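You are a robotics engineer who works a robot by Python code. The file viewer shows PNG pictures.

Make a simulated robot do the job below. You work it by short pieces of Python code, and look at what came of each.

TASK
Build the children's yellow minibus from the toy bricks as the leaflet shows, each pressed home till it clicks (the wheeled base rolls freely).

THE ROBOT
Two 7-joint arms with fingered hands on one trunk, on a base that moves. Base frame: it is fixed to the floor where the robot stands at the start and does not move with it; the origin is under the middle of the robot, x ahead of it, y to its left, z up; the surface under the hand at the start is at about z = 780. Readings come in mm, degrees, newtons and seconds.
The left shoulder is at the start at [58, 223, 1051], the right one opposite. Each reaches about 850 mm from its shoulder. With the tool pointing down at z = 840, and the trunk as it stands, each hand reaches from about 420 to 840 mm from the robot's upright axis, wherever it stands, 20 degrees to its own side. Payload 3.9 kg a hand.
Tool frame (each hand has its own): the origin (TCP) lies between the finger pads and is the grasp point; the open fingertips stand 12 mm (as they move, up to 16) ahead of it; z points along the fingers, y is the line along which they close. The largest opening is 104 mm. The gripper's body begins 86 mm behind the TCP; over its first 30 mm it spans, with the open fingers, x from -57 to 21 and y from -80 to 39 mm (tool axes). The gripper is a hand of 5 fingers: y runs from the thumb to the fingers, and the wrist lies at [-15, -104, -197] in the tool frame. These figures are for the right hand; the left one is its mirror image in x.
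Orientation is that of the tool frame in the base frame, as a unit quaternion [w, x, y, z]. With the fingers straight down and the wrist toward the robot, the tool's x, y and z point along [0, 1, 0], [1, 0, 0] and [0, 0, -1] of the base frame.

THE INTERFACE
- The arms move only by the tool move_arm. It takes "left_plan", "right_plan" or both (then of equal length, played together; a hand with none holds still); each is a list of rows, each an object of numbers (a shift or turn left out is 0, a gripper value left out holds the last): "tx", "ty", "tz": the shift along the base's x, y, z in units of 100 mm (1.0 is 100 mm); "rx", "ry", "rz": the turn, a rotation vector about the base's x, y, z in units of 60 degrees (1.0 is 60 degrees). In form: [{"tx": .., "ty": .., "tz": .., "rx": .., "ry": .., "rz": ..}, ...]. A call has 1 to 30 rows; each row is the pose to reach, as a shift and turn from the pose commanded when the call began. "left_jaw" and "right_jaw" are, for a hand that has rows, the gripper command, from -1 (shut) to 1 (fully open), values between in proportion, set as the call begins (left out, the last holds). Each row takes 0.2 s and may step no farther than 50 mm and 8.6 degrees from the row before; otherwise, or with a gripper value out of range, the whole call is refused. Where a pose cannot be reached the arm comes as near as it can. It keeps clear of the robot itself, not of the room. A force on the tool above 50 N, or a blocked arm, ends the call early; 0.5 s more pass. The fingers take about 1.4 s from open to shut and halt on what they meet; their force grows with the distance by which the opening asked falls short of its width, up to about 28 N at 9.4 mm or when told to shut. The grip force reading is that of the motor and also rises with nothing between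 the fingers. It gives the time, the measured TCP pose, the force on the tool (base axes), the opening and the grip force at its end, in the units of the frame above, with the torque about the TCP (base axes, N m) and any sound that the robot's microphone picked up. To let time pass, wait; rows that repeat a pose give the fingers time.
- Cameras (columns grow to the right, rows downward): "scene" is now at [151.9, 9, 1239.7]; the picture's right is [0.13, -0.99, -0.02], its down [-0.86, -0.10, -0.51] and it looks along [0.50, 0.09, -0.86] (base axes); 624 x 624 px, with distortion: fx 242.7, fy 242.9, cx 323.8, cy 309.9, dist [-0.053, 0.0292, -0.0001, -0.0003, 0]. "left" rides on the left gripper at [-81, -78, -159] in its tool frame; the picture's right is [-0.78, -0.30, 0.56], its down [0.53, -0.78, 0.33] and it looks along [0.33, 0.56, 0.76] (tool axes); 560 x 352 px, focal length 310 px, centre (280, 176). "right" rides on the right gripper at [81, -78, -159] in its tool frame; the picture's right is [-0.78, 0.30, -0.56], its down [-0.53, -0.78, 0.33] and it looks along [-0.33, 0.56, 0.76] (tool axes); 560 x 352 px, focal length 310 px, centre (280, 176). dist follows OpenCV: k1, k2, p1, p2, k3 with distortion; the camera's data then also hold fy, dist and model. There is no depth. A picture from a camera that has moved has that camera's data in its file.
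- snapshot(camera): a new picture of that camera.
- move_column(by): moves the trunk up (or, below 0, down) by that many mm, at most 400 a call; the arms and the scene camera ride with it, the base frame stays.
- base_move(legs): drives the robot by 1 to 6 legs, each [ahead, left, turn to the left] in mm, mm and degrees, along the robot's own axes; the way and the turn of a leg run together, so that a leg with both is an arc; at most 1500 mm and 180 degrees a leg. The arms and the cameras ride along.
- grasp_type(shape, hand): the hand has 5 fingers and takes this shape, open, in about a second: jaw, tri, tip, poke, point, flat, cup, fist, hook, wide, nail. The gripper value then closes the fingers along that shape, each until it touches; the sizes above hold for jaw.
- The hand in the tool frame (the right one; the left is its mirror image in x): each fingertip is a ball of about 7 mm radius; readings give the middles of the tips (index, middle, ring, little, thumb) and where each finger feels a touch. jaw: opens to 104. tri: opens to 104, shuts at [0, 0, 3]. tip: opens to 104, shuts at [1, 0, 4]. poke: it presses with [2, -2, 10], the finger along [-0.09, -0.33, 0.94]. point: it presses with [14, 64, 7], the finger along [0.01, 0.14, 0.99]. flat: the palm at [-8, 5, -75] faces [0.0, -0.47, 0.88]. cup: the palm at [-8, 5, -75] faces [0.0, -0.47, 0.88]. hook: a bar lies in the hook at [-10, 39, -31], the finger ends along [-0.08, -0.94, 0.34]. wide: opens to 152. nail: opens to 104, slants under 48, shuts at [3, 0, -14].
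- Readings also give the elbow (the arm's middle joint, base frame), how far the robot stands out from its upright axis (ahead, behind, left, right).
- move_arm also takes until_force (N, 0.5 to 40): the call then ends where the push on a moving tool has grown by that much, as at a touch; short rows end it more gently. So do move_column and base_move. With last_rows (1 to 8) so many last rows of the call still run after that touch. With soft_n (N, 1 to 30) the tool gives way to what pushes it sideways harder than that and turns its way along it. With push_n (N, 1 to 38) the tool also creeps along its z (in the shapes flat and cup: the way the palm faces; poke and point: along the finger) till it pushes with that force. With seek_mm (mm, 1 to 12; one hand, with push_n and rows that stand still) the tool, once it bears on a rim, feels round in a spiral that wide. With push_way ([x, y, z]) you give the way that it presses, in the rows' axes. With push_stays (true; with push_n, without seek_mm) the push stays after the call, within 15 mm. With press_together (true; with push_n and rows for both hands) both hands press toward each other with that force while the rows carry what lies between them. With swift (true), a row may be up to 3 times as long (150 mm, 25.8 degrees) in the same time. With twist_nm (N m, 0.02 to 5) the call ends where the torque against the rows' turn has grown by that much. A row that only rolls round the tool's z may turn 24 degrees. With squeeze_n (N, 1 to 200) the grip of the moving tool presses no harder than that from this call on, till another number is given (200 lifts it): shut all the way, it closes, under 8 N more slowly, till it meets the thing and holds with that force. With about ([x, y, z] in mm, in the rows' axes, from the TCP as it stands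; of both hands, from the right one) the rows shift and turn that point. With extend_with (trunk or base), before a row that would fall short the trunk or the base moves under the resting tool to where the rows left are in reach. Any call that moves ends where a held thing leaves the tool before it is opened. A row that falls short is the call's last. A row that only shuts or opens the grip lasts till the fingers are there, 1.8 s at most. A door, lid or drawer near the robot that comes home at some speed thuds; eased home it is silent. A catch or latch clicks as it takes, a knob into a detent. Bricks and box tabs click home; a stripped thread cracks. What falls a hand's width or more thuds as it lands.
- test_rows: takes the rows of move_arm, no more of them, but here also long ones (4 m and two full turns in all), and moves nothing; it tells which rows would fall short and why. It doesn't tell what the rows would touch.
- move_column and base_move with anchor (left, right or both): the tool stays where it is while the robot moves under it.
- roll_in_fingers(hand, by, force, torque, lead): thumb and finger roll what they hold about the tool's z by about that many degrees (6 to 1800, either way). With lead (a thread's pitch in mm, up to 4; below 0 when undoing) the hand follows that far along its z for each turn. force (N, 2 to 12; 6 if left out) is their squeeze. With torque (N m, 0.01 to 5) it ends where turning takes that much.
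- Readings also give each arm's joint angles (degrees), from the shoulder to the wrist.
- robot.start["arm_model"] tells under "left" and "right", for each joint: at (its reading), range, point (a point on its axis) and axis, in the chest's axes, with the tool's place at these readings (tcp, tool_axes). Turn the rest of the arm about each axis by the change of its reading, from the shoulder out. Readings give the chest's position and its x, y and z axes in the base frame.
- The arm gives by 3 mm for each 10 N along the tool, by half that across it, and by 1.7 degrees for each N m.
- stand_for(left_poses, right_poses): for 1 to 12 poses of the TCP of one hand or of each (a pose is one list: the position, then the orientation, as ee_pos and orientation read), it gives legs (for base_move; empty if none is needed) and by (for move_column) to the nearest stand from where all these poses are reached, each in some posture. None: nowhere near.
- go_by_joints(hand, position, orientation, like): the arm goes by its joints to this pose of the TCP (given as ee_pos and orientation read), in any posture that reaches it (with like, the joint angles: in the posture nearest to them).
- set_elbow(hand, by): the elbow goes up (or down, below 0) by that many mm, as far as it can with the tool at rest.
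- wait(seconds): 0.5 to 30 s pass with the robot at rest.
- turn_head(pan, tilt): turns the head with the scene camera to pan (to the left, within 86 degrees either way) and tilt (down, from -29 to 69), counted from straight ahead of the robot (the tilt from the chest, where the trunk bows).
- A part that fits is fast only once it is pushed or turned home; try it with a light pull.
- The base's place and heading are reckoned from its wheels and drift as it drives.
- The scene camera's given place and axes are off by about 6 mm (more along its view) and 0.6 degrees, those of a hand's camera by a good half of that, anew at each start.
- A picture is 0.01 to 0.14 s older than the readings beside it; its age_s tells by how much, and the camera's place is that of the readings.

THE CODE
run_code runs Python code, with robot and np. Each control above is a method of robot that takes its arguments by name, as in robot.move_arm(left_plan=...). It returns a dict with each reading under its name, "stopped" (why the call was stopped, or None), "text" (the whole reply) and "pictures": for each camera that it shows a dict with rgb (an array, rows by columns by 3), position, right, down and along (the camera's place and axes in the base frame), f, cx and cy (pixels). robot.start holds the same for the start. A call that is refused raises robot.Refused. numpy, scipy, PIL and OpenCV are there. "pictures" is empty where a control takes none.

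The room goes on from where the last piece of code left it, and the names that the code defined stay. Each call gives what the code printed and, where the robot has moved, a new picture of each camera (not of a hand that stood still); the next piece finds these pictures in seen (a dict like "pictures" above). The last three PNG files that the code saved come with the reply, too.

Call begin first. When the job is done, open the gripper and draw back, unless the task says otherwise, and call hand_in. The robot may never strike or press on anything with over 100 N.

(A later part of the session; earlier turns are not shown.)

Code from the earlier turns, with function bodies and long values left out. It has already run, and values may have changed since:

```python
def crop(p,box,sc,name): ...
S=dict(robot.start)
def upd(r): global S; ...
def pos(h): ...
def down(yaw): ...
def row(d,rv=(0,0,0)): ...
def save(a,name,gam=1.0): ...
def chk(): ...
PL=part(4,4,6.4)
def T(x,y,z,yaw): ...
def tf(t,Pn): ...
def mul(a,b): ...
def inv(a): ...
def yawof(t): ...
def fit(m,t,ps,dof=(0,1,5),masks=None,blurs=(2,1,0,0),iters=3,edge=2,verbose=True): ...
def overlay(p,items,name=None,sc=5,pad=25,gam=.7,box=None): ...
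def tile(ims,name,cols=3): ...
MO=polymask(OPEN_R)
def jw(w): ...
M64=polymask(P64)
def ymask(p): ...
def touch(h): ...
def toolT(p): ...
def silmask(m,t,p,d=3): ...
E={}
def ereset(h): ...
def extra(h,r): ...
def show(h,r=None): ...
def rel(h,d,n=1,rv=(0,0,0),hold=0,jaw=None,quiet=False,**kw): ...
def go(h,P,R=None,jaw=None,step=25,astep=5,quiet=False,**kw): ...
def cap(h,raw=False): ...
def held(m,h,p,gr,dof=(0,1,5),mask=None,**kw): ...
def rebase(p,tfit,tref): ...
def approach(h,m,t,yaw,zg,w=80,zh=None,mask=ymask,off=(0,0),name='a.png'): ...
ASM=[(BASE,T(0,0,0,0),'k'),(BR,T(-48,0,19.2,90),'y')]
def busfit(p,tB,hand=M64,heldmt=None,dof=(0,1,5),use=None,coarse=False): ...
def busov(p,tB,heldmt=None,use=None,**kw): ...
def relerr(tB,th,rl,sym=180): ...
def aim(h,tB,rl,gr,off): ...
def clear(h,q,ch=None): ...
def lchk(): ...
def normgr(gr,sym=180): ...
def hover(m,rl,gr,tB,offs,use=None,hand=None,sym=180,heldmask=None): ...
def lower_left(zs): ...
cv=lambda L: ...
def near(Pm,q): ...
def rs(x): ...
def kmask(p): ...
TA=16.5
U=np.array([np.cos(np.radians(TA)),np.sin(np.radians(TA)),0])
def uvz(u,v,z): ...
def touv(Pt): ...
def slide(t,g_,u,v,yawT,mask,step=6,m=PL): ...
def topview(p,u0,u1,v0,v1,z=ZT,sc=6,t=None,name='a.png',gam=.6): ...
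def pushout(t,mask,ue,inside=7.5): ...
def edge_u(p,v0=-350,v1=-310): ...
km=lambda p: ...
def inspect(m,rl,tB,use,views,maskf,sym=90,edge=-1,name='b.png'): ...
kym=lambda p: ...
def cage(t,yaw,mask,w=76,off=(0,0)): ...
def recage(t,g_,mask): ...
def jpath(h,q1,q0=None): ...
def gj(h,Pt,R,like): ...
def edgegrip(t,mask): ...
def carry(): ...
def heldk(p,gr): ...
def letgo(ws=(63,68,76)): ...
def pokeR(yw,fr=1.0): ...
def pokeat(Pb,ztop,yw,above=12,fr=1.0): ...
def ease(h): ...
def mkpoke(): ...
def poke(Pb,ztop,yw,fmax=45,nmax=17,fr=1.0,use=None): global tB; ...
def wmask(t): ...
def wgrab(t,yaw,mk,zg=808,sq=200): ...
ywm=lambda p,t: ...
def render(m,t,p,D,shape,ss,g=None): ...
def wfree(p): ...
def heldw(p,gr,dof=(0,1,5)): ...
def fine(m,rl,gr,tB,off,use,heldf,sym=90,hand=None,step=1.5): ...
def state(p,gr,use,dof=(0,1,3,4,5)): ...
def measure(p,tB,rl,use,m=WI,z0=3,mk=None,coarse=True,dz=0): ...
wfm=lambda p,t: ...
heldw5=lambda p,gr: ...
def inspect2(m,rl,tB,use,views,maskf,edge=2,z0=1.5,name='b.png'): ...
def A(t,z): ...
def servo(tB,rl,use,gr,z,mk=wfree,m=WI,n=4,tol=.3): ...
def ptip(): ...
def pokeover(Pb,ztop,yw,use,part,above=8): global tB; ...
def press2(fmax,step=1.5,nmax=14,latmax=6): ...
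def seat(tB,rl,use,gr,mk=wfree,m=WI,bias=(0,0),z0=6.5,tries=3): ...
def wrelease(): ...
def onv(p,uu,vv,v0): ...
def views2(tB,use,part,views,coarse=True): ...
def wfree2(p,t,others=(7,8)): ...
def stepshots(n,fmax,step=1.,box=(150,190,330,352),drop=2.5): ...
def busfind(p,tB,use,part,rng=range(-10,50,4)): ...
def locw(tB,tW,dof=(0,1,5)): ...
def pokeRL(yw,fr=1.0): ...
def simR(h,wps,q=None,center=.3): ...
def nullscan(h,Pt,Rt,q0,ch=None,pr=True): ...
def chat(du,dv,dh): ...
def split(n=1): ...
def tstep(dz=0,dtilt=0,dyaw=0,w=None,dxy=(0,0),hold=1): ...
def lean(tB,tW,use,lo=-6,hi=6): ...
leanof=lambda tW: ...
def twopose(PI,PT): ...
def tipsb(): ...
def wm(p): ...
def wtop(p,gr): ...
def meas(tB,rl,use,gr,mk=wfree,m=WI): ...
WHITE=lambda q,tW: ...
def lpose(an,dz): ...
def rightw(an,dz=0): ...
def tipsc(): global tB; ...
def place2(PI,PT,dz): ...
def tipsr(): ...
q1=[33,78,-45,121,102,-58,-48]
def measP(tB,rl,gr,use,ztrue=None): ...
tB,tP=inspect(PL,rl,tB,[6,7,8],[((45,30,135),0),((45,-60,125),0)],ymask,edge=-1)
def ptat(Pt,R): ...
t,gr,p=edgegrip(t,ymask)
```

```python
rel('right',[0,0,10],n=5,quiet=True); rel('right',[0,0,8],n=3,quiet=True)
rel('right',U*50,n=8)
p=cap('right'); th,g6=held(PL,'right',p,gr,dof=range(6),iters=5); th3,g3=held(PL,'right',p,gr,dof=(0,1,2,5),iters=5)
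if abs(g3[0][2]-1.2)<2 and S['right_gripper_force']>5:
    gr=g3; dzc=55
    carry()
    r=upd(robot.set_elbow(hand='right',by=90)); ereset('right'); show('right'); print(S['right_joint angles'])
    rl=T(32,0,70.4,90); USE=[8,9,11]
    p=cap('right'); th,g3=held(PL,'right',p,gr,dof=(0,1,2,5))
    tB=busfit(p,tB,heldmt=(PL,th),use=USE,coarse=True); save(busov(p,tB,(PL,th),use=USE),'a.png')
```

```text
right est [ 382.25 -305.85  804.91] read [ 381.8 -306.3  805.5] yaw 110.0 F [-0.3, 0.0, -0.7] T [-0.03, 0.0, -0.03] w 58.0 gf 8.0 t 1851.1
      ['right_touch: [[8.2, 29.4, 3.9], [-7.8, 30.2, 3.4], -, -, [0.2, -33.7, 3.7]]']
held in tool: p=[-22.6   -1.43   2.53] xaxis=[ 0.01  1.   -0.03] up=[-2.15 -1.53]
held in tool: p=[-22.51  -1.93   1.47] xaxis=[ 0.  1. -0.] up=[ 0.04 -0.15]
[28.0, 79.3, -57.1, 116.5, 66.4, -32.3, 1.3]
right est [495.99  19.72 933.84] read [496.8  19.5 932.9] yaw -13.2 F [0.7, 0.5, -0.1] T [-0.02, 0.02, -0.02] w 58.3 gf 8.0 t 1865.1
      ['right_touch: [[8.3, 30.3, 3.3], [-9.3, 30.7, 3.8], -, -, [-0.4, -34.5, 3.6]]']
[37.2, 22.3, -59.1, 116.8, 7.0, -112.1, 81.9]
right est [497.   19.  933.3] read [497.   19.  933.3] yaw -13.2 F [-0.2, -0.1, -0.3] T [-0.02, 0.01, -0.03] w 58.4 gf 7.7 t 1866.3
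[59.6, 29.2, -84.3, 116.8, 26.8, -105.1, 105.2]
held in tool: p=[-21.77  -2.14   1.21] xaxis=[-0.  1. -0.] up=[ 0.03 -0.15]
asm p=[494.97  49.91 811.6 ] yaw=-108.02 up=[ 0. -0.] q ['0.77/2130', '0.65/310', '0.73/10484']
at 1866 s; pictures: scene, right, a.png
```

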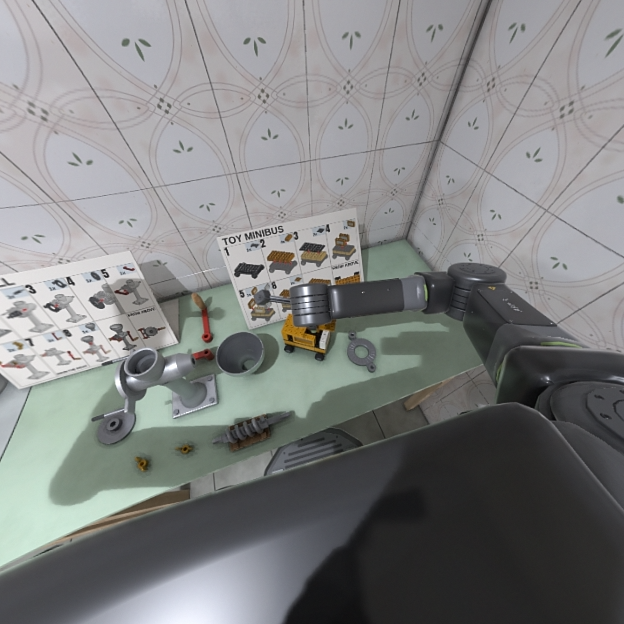

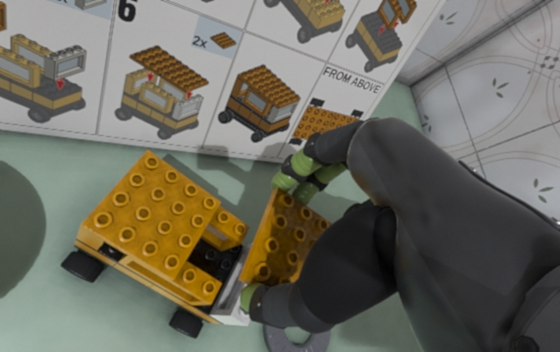

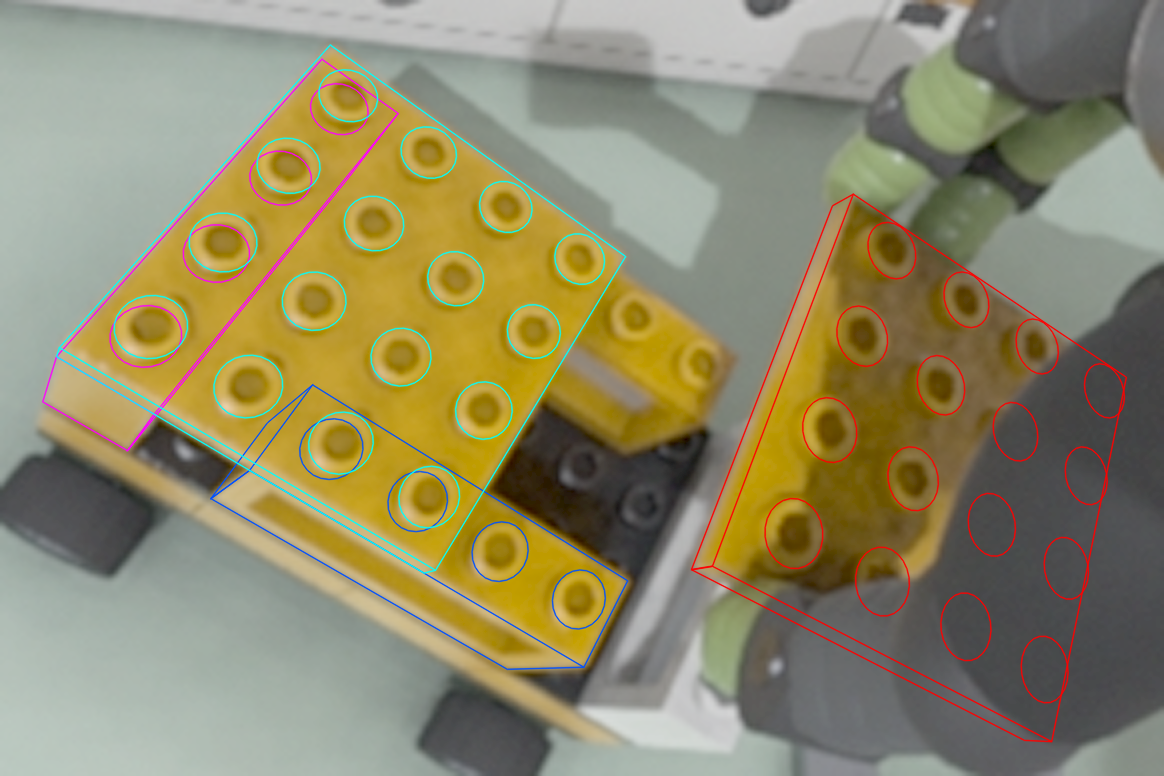

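```python
gr=g3
def measP(tB,rl,gr,use,dof=(0,1,5)):
    p=cap('right'); th,gr=held(PL,'right',p,gr,dof=dof,mask=ymask(p)&silmask(PL,mul(toolT(p),gr),p,0),edge=-1); tB=busfit(p,tB,heldmt=(PL,th),use=use)
    d,dy=relerr(tB,th,rl,90); o=tf(inv(tB),p['position'])-(rl[0]+[-24,0,0]); ray=o/o[2]
    return tB,gr,d,dy,ray,p,th
for off,stp in (([4,0,25],5),([2,0,13],3),([.6,0,9],1.5)):
    go('right',*aim('right',tB,rl,gr,off),step=stp,astep=2,until_force=3,quiet=True); show('right')
    tB,gr,d,dy,ray,p,th=measP(tB,rl,gr,USE)
th6,g6=held(PL,'right',p,gr,dof=range(6),iters=5,mask=ymask(p)&silmask(PL,th,p,0),edge=-1); relerr(tB,th6,rl,90)
save(overlay(p,[(PL,th),(PL,mul(tB,ASM[11][1]))],sc=5,gam=.7,pad=10),'a.png'); print(ray,S['right_joint angles'])
```

```text
right est [492.39  36.03 908.14] read [492.1  36.5 908. ] yaw -17.9 F [0.0, -0.3, 0.1] T [-0.01, -0.03, 0.02] w 57.5 gf 8.8 t 1868.1
held in tool: p=[-21.85  -1.95   1.21] xaxis=[ 0.  1. -0.] up=[ 0.03 -0.15]
asm p=[494.67  50.29 811.6 ] yaw=-108.09 up=[ 0. -0.] q ['0.81/1620', '0.58/483', '0.72/11061']
  part minus slot (bus frame): [ 4.19 -0.05 25.07] dyaw 0.33 tilt [0.19 0.04]
right est [492.63  38.24 896.59] read [492.1  38.6 897.7] yaw -18.2 F [-1.3, -0.5, -0.2] T [0.02, 0.0, 0.02] w 57.5 gf 8.3 t 1869.5
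held in tool: p=[-21.85  -1.94   1.21] xaxis=[ 0.  1. -0.] up=[ 0.03 -0.15]
asm p=[494.23  50.55 811.6 ] yaw=-107.96 up=[ 0. -0.] q ['0.83/1295', '0.62/602', '0.70/11900']
  part minus slot (bus frame): [ 1.95 -0.03 13.28] dyaw -0.10 tilt [0.09 0.04]
right est [492.68  39.61 892.13] read [492.1  39.3 891.8] yaw -18.2 F [0.2, 0.6, -0.4] T [0.0, -0.03, -0.02] w 57.5 gf 8.1 t 1870.6
held in tool: p=[-21.83  -1.95   1.21] xaxis=[ 0.  1. -0.] up=[ 0.03 -0.15]
asm p=[494.15  50.36 811.6 ] yaw=-107.97 up=[ 0. -0.] q ['0.80/1135', '0.69/507', '0.71/11947']
  part minus slot (bus frame): [ 0.49 -0.2   9.14] dyaw -0.02 tilt [0.06 0.07]
held in tool: p=[-21.69  -2.05   1.18] xaxis=[0.   1.   0.01] up=[-0.56  0.32]
  part minus slot (bus frame): [ 0.36 -0.3   9.17] dyaw -0.12 tilt [0.66 0.54]
[-0.46 -0.45  1.  ] [56.0, 23.9, -86.7, 109.4, 23.1, -104.6, 110.8]
at 1871 s; pictures: scene, right, a.png
```

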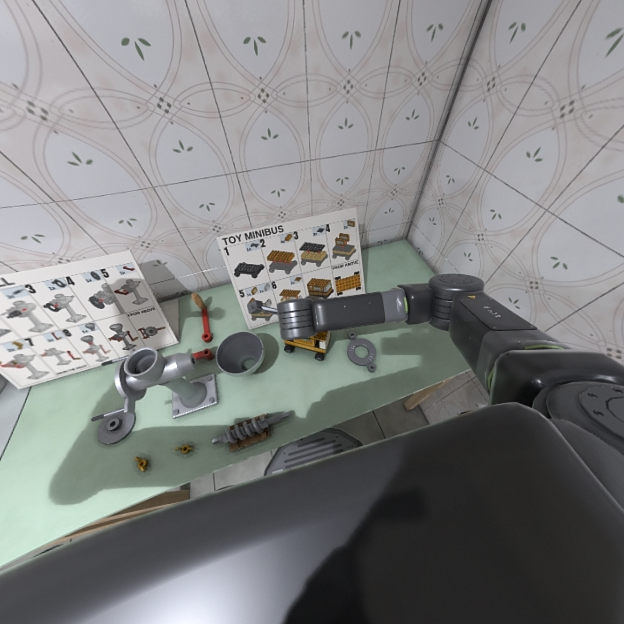

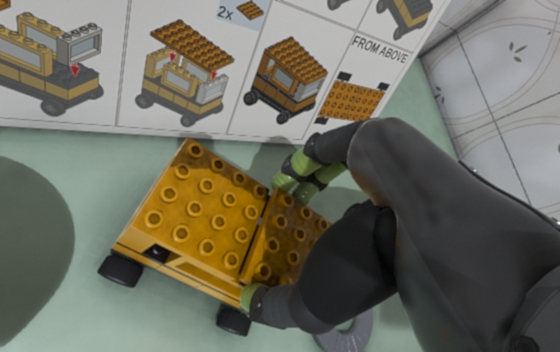

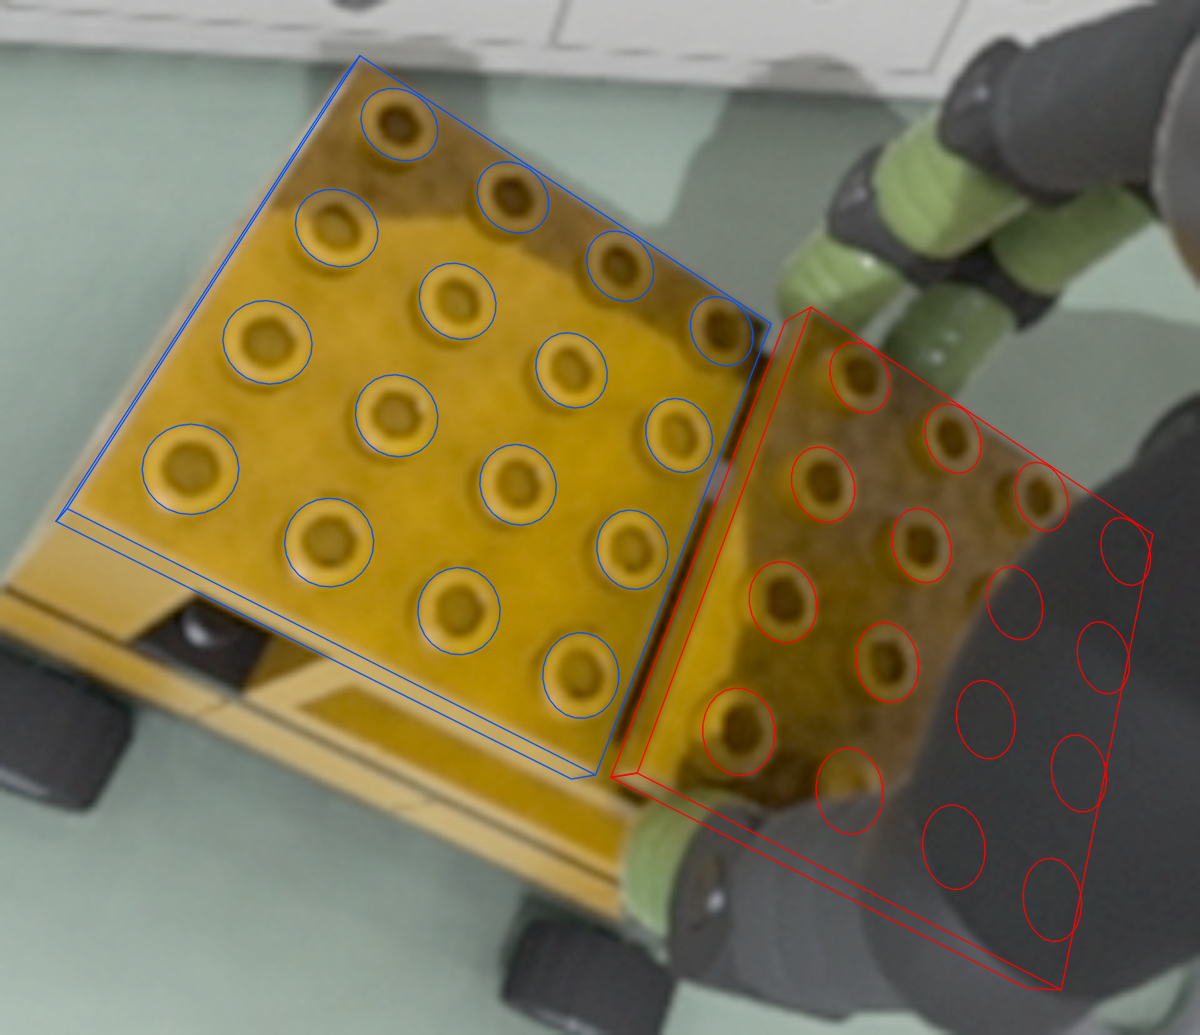

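```python
for k in range(10):
    bias=.45 if d[2]>6.3 else .1
    dxy=-tB[1].apply([d[0]-bias,d[1],0])*.5 if d[2]>4.7 else np.zeros(3)
    rel('right',dxy+[0,0,-1],n=1,hold=1,quiet=True); print(S['right_force'],pos('right'))
    tB,gr,d,dy,ray,p,th=measP(tB,rl,gr,USE)
    if S['right_force'][2]>1.8: break
print('corr 3.5',d+ray*(3.5-d[2]),'corr 4.5',d+ray*(4.5-d[2]))
save(overlay(p,[(PL,th),(PL,mul(tB,ASM[11][1]))],sc=5,gam=.7,pad=10),'a.png')
```

```text
[0.1, -0.4, -0.7] [492.6  39.1 891.1]
held in tool: p=[-21.64  -1.74   1.21] xaxis=[ 0.01  1.   -0.  ] up=[ 0.04 -0.15]
asm p=[494.18  49.97 811.6 ] yaw=-108.05 up=[ 0. -0.] q ['0.85/1117', '0.77/527', '0.73/11869']
  part minus slot (bus frame): [-0.03  0.01  7.97] dyaw 0.50 tilt [0.12 0.11]
[-0.1, 0.9, -0.3] [492.6  39.  891.1]
held in tool: p=[-21.66  -1.65   1.21] xaxis=[ 0.01  1.   -0.  ] up=[ 0.04 -0.15]
asm p=[493.98  49.94 811.6 ] yaw=-108.06 up=[ 0. -0.] q ['0.85/1154', '0.73/579', '0.72/11906']
  part minus slot (bus frame): [0.13 0.28 7.16] dyaw 0.57 tilt [0.16 0.14]
[-0.7, 0.2, -0.2] [492.3  41.  888.7]
held in tool: p=[-21.61  -1.65   1.21] xaxis=[ 0.01  1.   -0.  ] up=[ 0.04 -0.15]
asm p=[494.66  50.04 811.6 ] yaw=-108.01 up=[ 0. -0.] q ['0.90/1045', '0.72/574', '0.74/11866']
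  part minus slot (bus frame): [ 0.26 -0.57  6.06] dyaw 0.51 tilt [0.17 0.15]
[0.6, -0.6, 0.8] [492.6  39.5 888.9]
held in tool: p=[-21.53  -2.1    1.21] xaxis=[ 0.  1. -0.] up=[ 0.03 -0.15]
asm p=[494.22  50.14 811.6 ] yaw=-108.00 up=[ 0. -0.] q ['0.90/1195', '0.71/634', '0.73/11901']
  part minus slot (bus frame): [ 0.11 -0.37  5.11] dyaw -0.16 tilt [0.19 0.14]
[-0.5, -0.6, 0.0] [493.2  39.9 888.8]
held in tool: p=[-21.57  -2.09   1.21] xaxis=[ 0.  1. -0.] up=[ 0.03 -0.15]
asm p=[494.53  50.23 811.6 ] yaw=-108.02 up=[ 0. -0.] q ['0.91/1081', '0.73/642', '0.73/11923']
  part minus slot (bus frame): [ 0.04 -0.28  4.46] dyaw -0.18 tilt [0.2  0.14]
[-0.3, 0.6, 0.7] [493.   39.4 886.7]
held in tool: p=[-21.55  -2.13   1.21] xaxis=[-0.  1. -0.] up=[ 0.03 -0.15]
asm p=[494.31  50.92 811.6 ] yaw=-108.03 up=[ 0. -0.] q ['0.90/1194', '0.75/748', '0.73/12139']
  part minus slot (bus frame): [0.75 0.11 3.39] dyaw -0.23 tilt [0.21 0.14]
[1.3, -0.4, 0.2] [492.7  39.2 886.3]
held in tool: p=[-21.69  -1.91   1.21] xaxis=[ 0.  1. -0.] up=[ 0.03 -0.15]
asm p=[494.07  50.5  811.6 ] yaw=-107.98 up=[ 0. -0.] q ['0.86/1145', '0.73/546', '0.73/12141']
  part minus slot (bus frame): [0.59 0.34 2.5 ] dyaw -0.07 tilt [0.22 0.11]
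[0.9, 0.0, 2.6] [493.4  38.6 886.1]
held in tool: p=[-21.85  -1.62   1.21] xaxis=[ 0.01  1.   -0.  ] up=[ 0.03 -0.15]
asm p=[494.04  50.12 811.6 ] yaw=-108.09 up=[ 0. -0.] q ['0.89/1146', '0.73/566', '0.73/12150']
  part minus slot (bus frame): [0.69 0.65 1.71] dyaw 0.13 tilt [0.07 0.04]
corr 3.5 [-0.17 -0.18  3.5 ] corr 4.5 [-0.66 -0.64  4.5 ]
at 1875 s; pictures: scene, right, a.png
```

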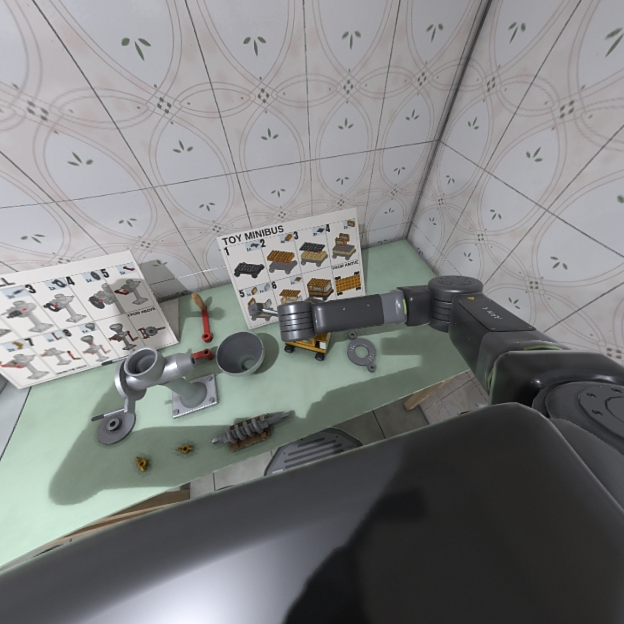

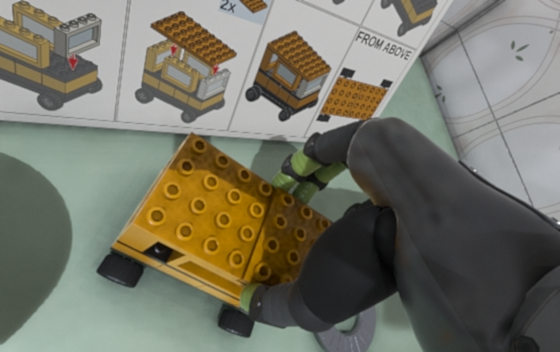

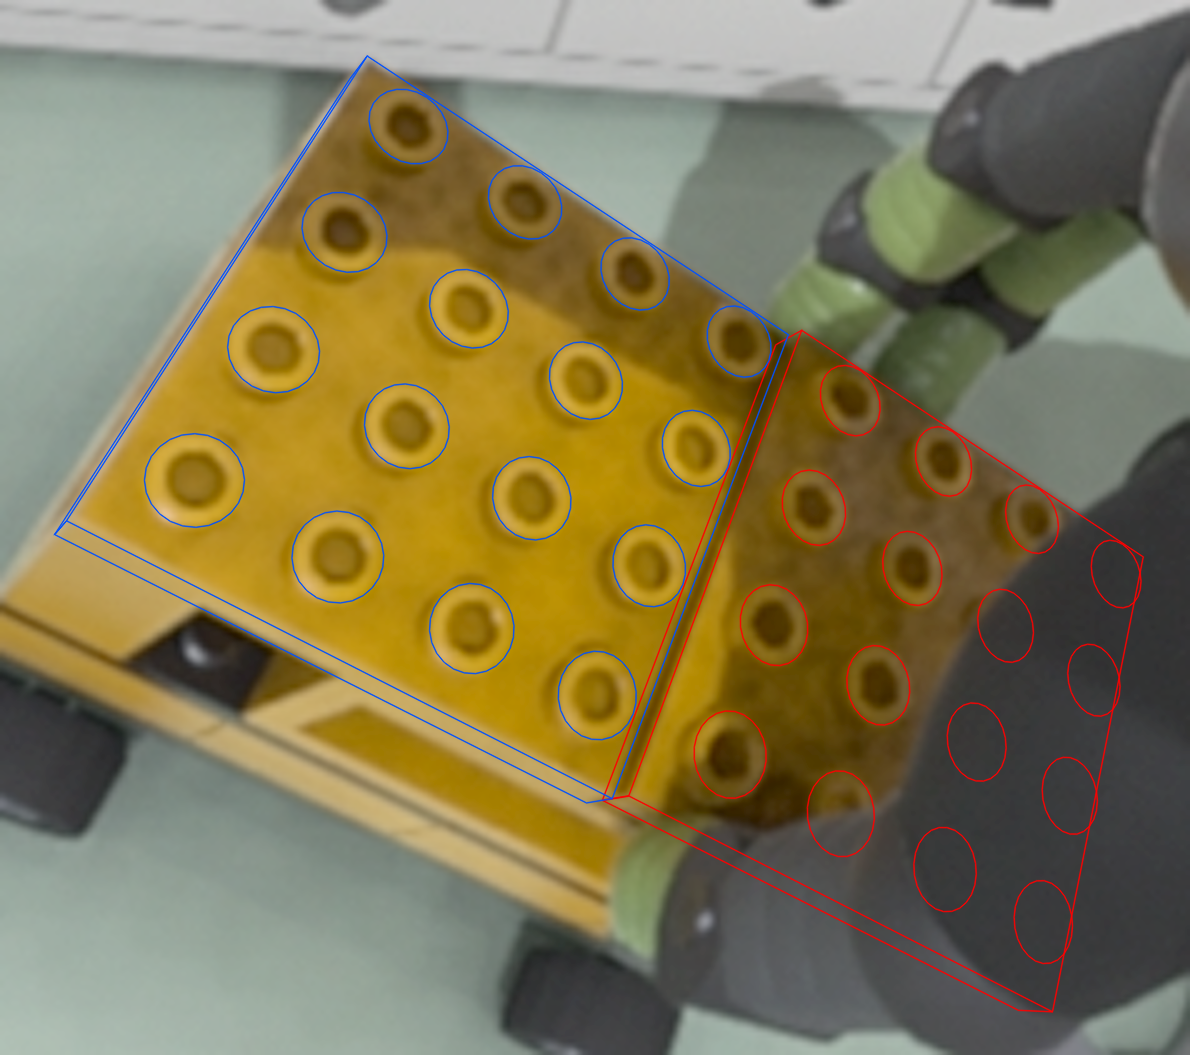

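```python
rel('right',[0,0,-.5],n=1,hold=1,quiet=True); print(S['right_force'])
letgo()
def twoview(rl,tP,views,use):
    global tB
    VV=[]
    for Pb,yw in views:
        go('right',tf(tB,Pb),down(yawof(tB)+90+yw),step=10,astep=4,quiet=True)
        p=cap('right'); t1=busfit(p,tB,hand=M64&MO,heldmt=(PL,mul(tB,tP)),use=use,dof=(0,1,5),coarse=True); tB=t1
        q=rebase(p,t1,T(0,0,0,0)); VV.append(q)
        t=fit(PL,tP,q,masks=[ymask(q)&silmask(PL,tP,q,0)],dof=(0,1,5),iters=5,edge=-1,verbose=False); print(t[0]-rl[0],yawof(t))
    t=fit(PL,tP,VV,masks=[ymask(q)&silmask(PL,tP,q,0) for q in VV],dof=range(6),iters=5,edge=-1); print(t[0]-rl[0])
    tile([overlay(q,[(PL,t),(PL,ASM[11][1])],sc=3,gam=.6,pad=10) for q in VV],'a.png'); return t
tP=twoview(rl,(rl[0]+[0,0,3.4],rl[1]),(((80,35,135),0),((90,-75,120),0)),[8,11])
```

```text
[0.4, -0.2, 4.6]
right est [493.12  39.2  916.63] read [493.4  39.2 916.4] yaw -18.2 F [0.5, -0.5, 0.5] T [-0.01, -0.01, 0.0] w 83.7 gf 0.1 t 1881.1
asm p=[494.73  50.04 811.6 ] yaw=-108.36 up=[ 0. -0.] q ['0.62/226', '0.78/12328']
[-0.34 -0.01  3.4 ] 90.17063544395897
asm p=[493.96  49.65 811.6 ] yaw=-108.04 up=[ 0. -0.] q ['0.91/2080', '0.83/7528']
[-0.25 -0.04  3.4 ] 90.24090163310963
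fit p=[31.75  0.03 73.76] yaw=90.05 up=[-0.73 -0.1 ] q ['0.74', '0.85']
[-0.25  0.03  3.36]
at 1886 s; pictures: scene, right, a.png
```

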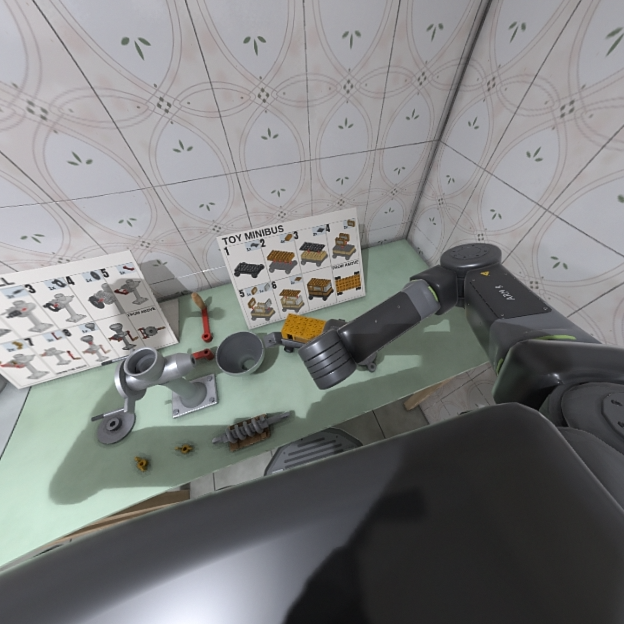

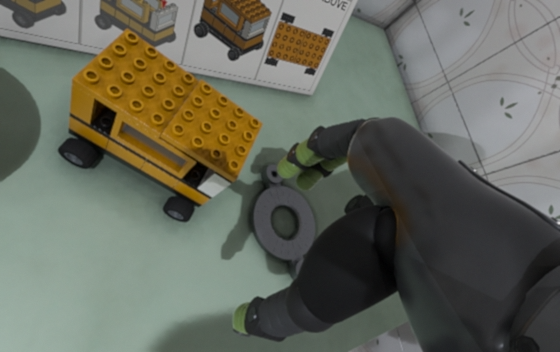

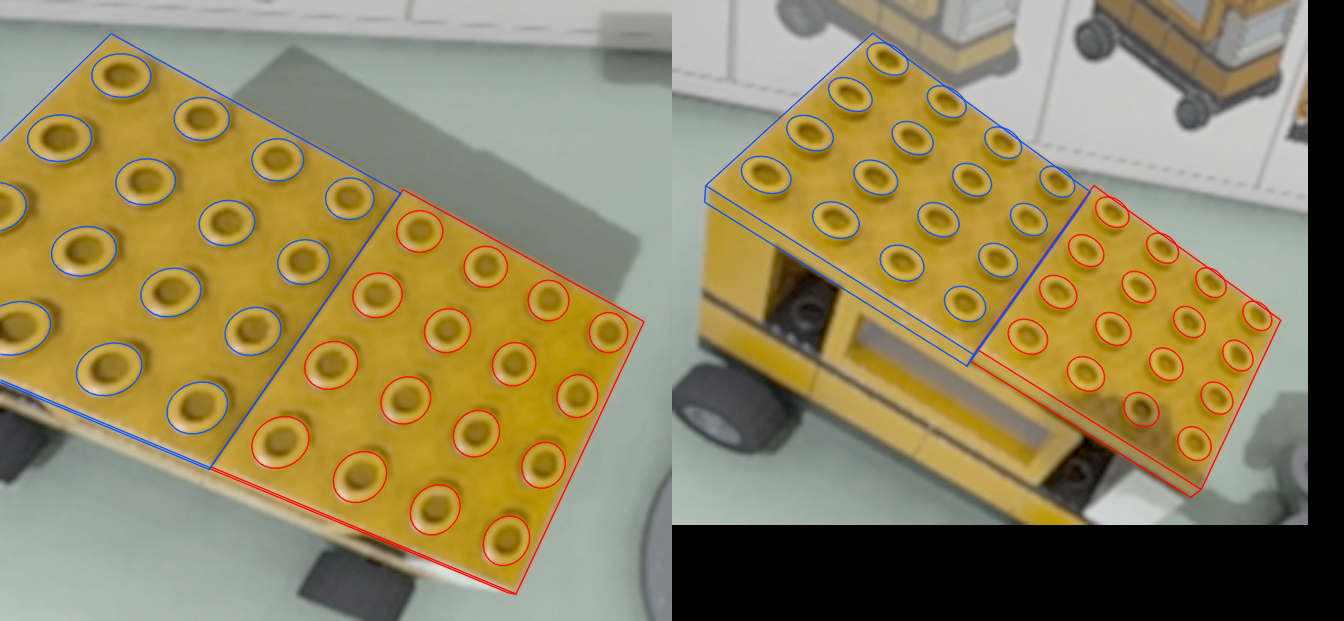

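```python
go('right',tf(tB,(60,-20,155)),down(yawof(tB)+90+15),step=10,astep=4,quiet=True)
print(mkpoke()); ereset('right')
p=pokeover((32,0),73.7,20,[8,11],(PL,tP),above=8)
t=fit(PL,mul(tB,tP),p,masks=[ymask(p)&silmask(PL,mul(tB,tP),p,0)],edge=-1); print('tip in plate',tf(inv(t),ptip()))
save(overlay(p,[(PL,t),(PL,mul(tB,ASM[11][1]))],sc=4,gam=.7,pad=25),'a.png'); print(S['right_joint angles'])
```

```text
[2.1 0.8 3.5] [  6.2  -2.5 -41.1]
True
right est [483.65  16.75 910.72] read [483.5  17.2 910.6] yaw 19.1 F [-0.1, -0.4, 1.2] T [0.0, -0.02, 0.0] w 0.0 gf 0.2 t 1899.6
asm p=[494.67  50.37 811.6 ] yaw=-108.04 up=[ 0. -0.] q ['0.88/2831', '0.84/6314']
right est [484.36  17.02 902.79] read [484.   16.7 902.7] yaw 19.0 F [0.1, 0.1, 0.1] T [-0.01, 0.0, 0.01] w 0.0 gf 0.2 t 1901.2
asm p=[495.09  50.43 811.6 ] yaw=-108.12 up=[ 0. -0.] q ['0.88/2909', '0.84/6359']
tip in bus [32.21 -0.21 88.59] [2.1, 0.8, 3.5]
fit p=[485.14  19.97 885.36] yaw=-18.25 up=[0.14 0.73] q ['0.72']
tip in plate [-0.21 -0.36 14.82]
[71.5, 40.7, -119.3, 125.4, -8.2, -73.3, 112.7]
at 1901 s; pictures: scene, right, a.png
```

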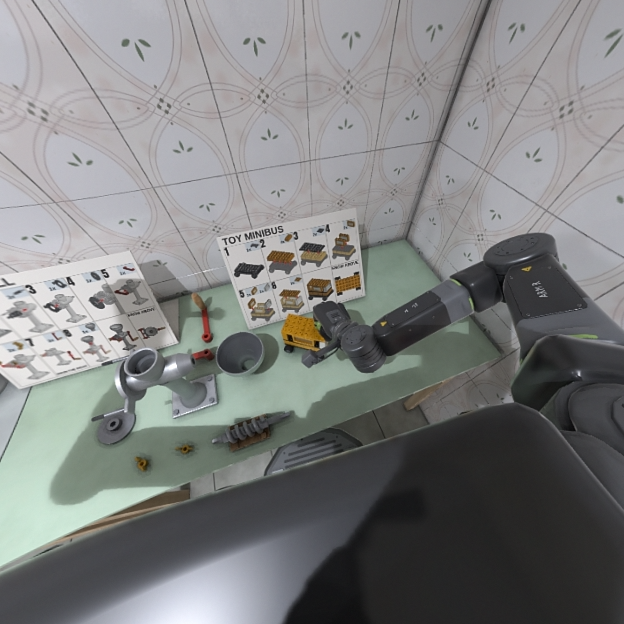

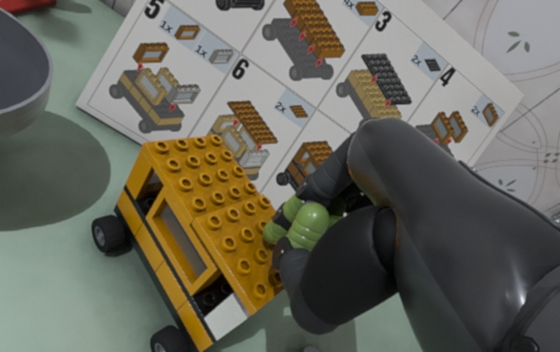

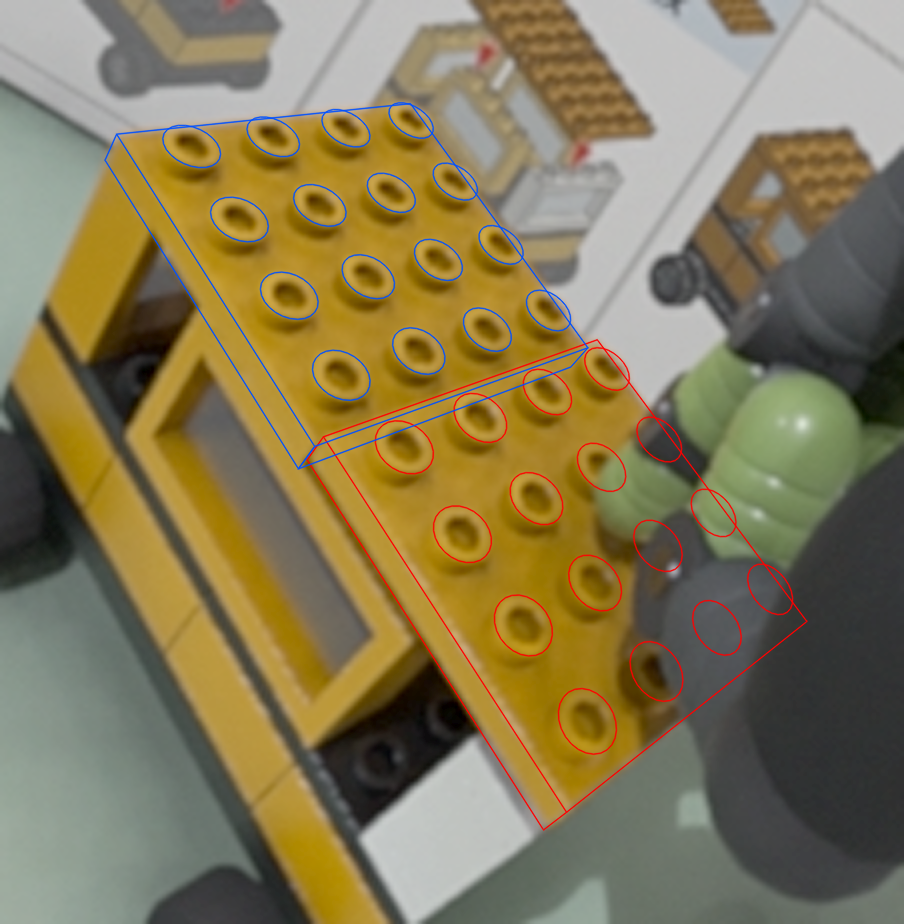

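```python
r=rel('right',[0,0,-12],n=10,until_force=3)
print('tip in bus',tf(inv(tB),ptip()))
if r['stopped']:
    c,tot=press2(32,step=1.5,nmax=16,latmax=6); print(c,tot)
p=robot.snapshot(camera='right')['pictures']['right']; crop(p,(70,120,370,352),4,'a.png')
```

```text
right est [484.19  17.07 896.1 ] read [484.   17.2 896.1] yaw 19.1 F [0.6, 0.4, 0.4] T [0.01, -0.01, -0.02] w 0.0 gf 0.2 t 1903.8
      ["stopped in row 10 (right hand): the force on the tool changed by as much as was asked; the commanded pose now lies on the row's line, as far along as the tool got", 'right_touch: [[-0.1, -0.3, 7.5], -, -, -, -]']
tip in bus [32.19 -0.27 81.82]
1.5 [483.9  17.5 895.7] [ 1.2 -0.1  1.4] [2.1, 0.8, 3.5] ['right_touch: [[1.0, 1.0, 9.2], -, -, -, -]']
3.0 [485.4  16.6 893.8] [2.1 0.2 5.7] [1.7, -1.7, 2.4] ['right_touch: [[1.2, 0.0, 7.5], -, -, -, -]']
4.5 [485.3  16.9 893.7] [ 0.3 -1.   7.1] [2.0, 0.0, 3.2] ['right_touch: [[1.5, 1.4, 8.3], -, -, -, -]']
6.0 [485.2  17.7 893.1] [ 0.4  0.1 10.8] [2.0, 0.0, 3.2] ['right_touch: [[0.7, 1.5, 9.4], -, -, -, -]']
7.5 [483.   18.4 892.6] [-1.5  0.5 12.1] [2.6, 1.1, 3.8] ['right_touch: [[0.2, 2.8, 8.7], -, -, -, -]']
9.0 [481.8  18.9 893.2] [-2.8  0.8 14.2] [1.8, 2.8, 3.7] ['right_touch: [[0.1, 5.3, 10.0], -, -, -, -]']
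10.5 [482.6  18.6 892.6] [-2.3  1.5 13.4] [1.8, 2.8, 3.7] ['right_touch: [[-0.4, 5.4, 9.3], -, -, -, -]']
12.0 [483.2  19.4 891.6] [-2.6  0.9 15.9] [1.8, 2.8, 3.7] ['right_touch: [[0.1, 4.7, 9.4], -, -, -, -]']
13.5 [483.2  19.5 891.4] [-2.9  0.7 17.9] [1.8, 2.8, 3.7] ['right_touch: [[0.4, 5.3, 10.3], -, -, -, -]']
15.0 [483.2  19.3 891.1] [-4.1  1.  19.9] [1.8, 2.8, 3.7] ['right_touch: [[1.7, 4.3, 9.7], -, -, -, -]']
16.5 [482.2  21.  890.9] [-5.4  0.7 22.9] [1.8, 2.8, 3.7] ['right_touch: [[1.3, 5.3, 10.1], -, -, -, -]']
18.0 [483.5  20.4 889.5] [-5.2  1.3 24.1] [1.8, 2.8, 3.7] ['heard: click', 'right_touch: [[-1.5, 5.8, 9.7], -, -, -, -]']
True 18.0
at 1912 s; pictures: scene, right, left, a.png
```

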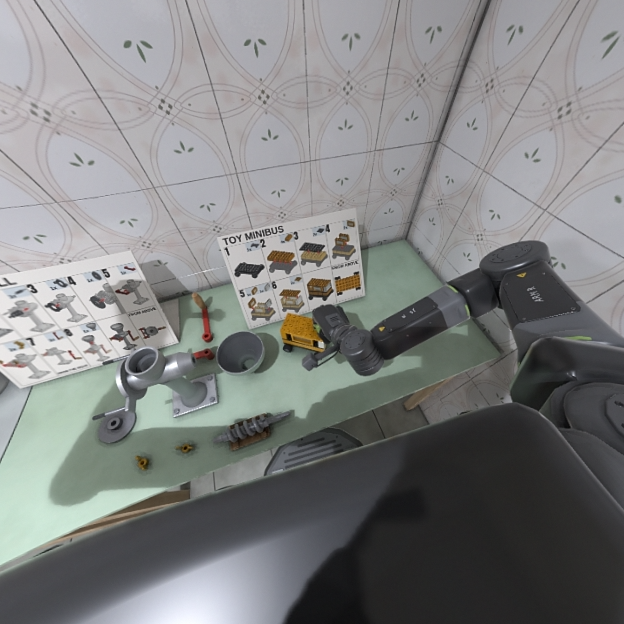

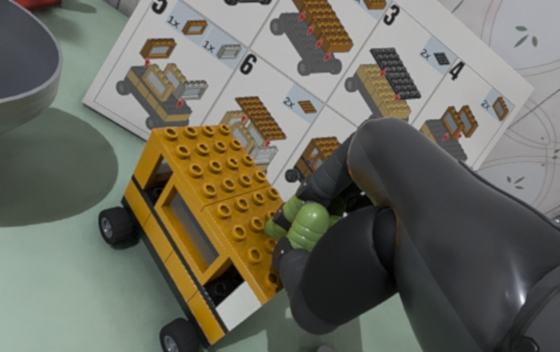

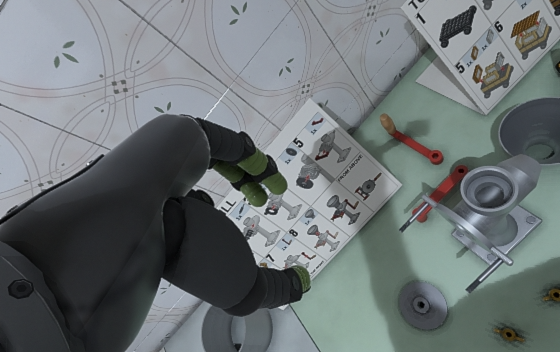

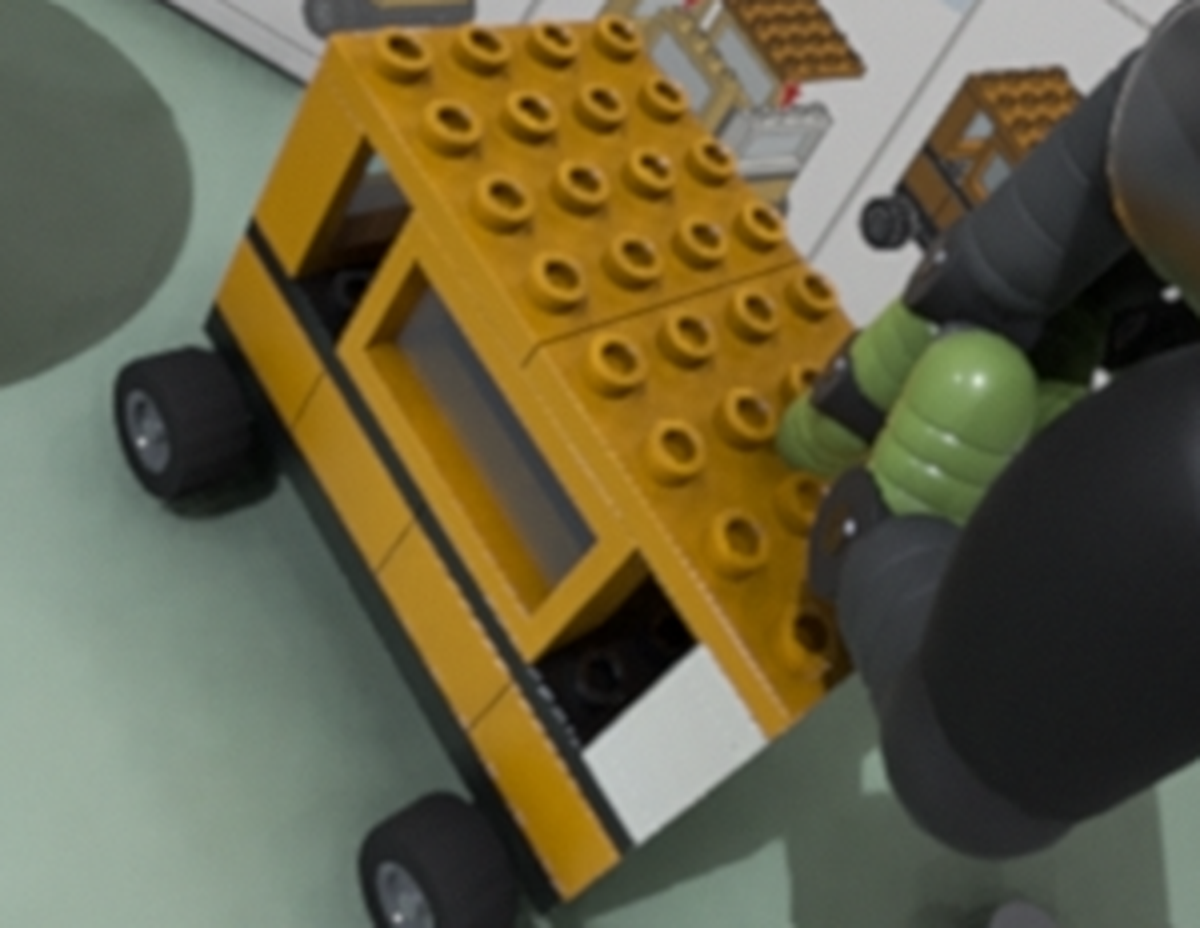

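```python
for k in range(16):
    F=np.array(S['right_force'])
    if F[2]<1 and np.hypot(*F[:2])<1: break
    lat=np.clip(F[:2]*.15,-.6,.6)
    d_=np.r_[lat,1.5]
    r=upd(robot.move_arm(right_plan=[row(d_)]*2)); E['right']['p']=E['right']['p']+d_
    print(pos('right'),S['right_force'],[l for l in extra('right',r) if 'touch' not in l])
ereset('right'); rel('right',[0,0,6],n=4,quiet=True); rel('right',[0,0,35],n=6,quiet=True); ereset('right'); show('right')
ASM.append((PL,rl,'y'))
p=cap('right'); tB=busfit(p,tB,use=[8,11,12],coarse=True); t6=busfit(p,tB,use=[8,11,12],dof=range(6))
```

```text
[483.1  20.8 889.4] [-3.4, 1.3, 20.8] []
[482.6  20.4 890.2] [-3.3, 0.8, 19.1] []
[482.4  20.3 890.2] [-1.8, 0.6, 16.7] []
[482.2  19.3 889.7] [-2.1, 0.6, 14.3] []
[480.9  19.5 890.7] [-0.8, -0.4, 10.5] []
[481.   19.1 890.8] [-0.1, 0.2, 9.4] []
[482.5  18.1 890.3] [0.1, 0.1, 6.4] []
[481.8  17.3 890.7] [-0.4, 0.5, 4.6] []
[481.5  17.2 891. ] [-0.5, 0.0, 2.1] []
[480.9  17.4 890.5] [-0.8, 0.9, 0.7] []
[482.3  17.7 892.4] [0.2, -0.6, 0.4] []
right est [483.2  16.5 933.6] read [483.2  16.5 933.6] yaw 18.9 F [-0.8, 0.3, -0.1] T [0.02, -0.01, 0.01] w 0.0 gf 0.0 t 1921.8
asm p=[495.13  48.72 811.6 ] yaw=-108.07 up=[ 0. -0.] q ['0.90/2425', '0.86/6131', '0.78/6280']
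asm p=[494.8   48.54 812.23] yaw=-108.10 up=[-0.12  0.09] q ['0.91/2405', '0.85/6164', '0.79/6307']
at 1922 s; pictures: scene, right, left
```

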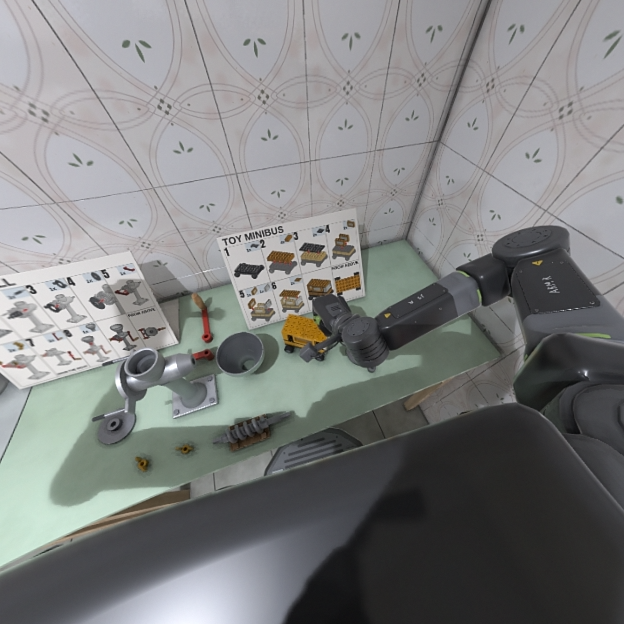

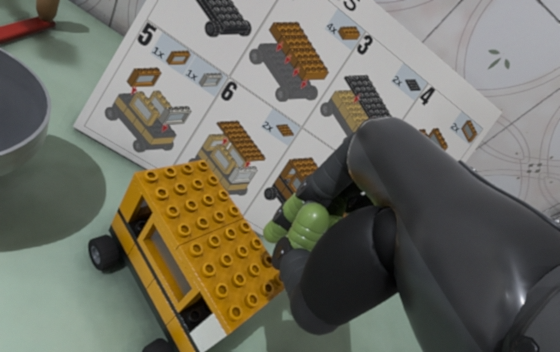

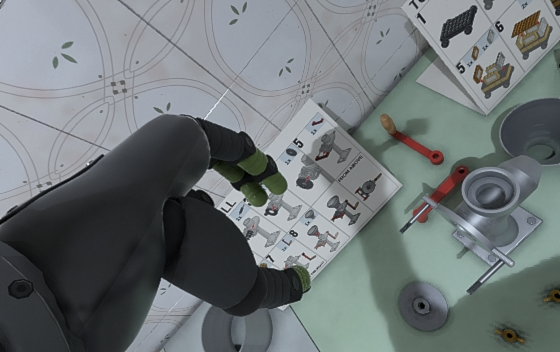

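```python
USE=[8,11,12]
pokeat((16,0),70.4,20,above=9)
p=cap('right'); tB=busfit(p,tB,use=USE); pokeat((16,0),70.4,20,above=6); print(tf(inv(tB),ptip()))
r=rel('right',[0,0,-10],n=10,until_force=1.5)
if r['stopped']:
    rel('right',[0,0,-1.2],n=1,hold=1)
    r=rel('right',tB[1].apply([-22,0,0]),n=14,hold=1,until_force=3)
    rel('right',[0,0,0],hold=2,quiet=True)
    rel('right',[0,0,8],n=6,quiet=True); rel('right',[0,0,35],n=6)
    p=cap('right'); tB=busfit(p,mul(tB,T(-22,0,0,0)),use=USE,coarse=True); t6=busfit(p,tB,use=USE,dof=range(6))
```

```text
right est [490.2   30.63 900.32] read [490.9  30.5 899.9] yaw 19.1 F [0.3, 0.6, -1.1] T [0.02, 0.01, -0.01] w 0.0 gf 0.0 t 1924.8
asm p=[494.42  48.85 811.6 ] yaw=-107.98 up=[ 0. -0.] q ['0.86/2994', '0.83/7169', '0.66/3956']
right est [489.1   30.65 897.25] read [488.8  30.1 896.3] yaw 19.1 F [0.1, -0.4, -0.8] T [-0.01, 0.01, -0.01] w 0.0 gf 0.2 t 1926.1
[16.07  0.41 83.15]
right est [489.26  30.77 891.9 ] read [489.8  31.2 891.9] yaw 19.1 F [-0.8, 0.2, 1.1] T [0.0, -0.01, -0.02] w 0.0 gf 0.1 t 1928.3
      ["stopped in row 9 (right hand): the force on the tool changed by as much as was asked; the commanded pose now lies on the row's line, as far along as the tool got", 'right_touch: [[-0.3, -0.1, 7.2], -, -, -, -]']
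right est [489.39  30.91 891.07] read [489.9  31.4 891.5] yaw 19.1 F [0.4, 0.3, 2.6] T [0.0, -0.02, -0.02] w 0.0 gf 0.0 t 1928.7
      ['right_touch: [[1.5, 2.5, 9.1], -, -, -, -]']
right est [496.05  51.89 890.73] read [495.6  52.1 890.1] yaw 19.1 F [0.9, -0.3, 1.7] T [-0.03, 0.01, 0.02] w 0.0 gf 0.1 t 1932.0
      ['right_touch: [[1.8, -3.0, 7.5], -, -, -, -]']
right est [496.05  51.76 933.28] read [497.2  51.7 933. ] yaw 19.1 F [0.7, 0.1, -0.7] T [0.01, -0.04, 0.0] w 0.0 gf 0.1 t 1936.1
asm p=[501.33  69.17 811.6 ] yaw=-108.06 up=[ 0. -0.] q ['0.88/2556', '0.85/6645', '0.75/5616']
asm p=[500.77  69.05 812.43] yaw=-108.07 up=[-0.04  0.06] q ['0.89/2580', '0.85/6675', '0.76/5625']
at 1936 s; pictures: scene, right
```

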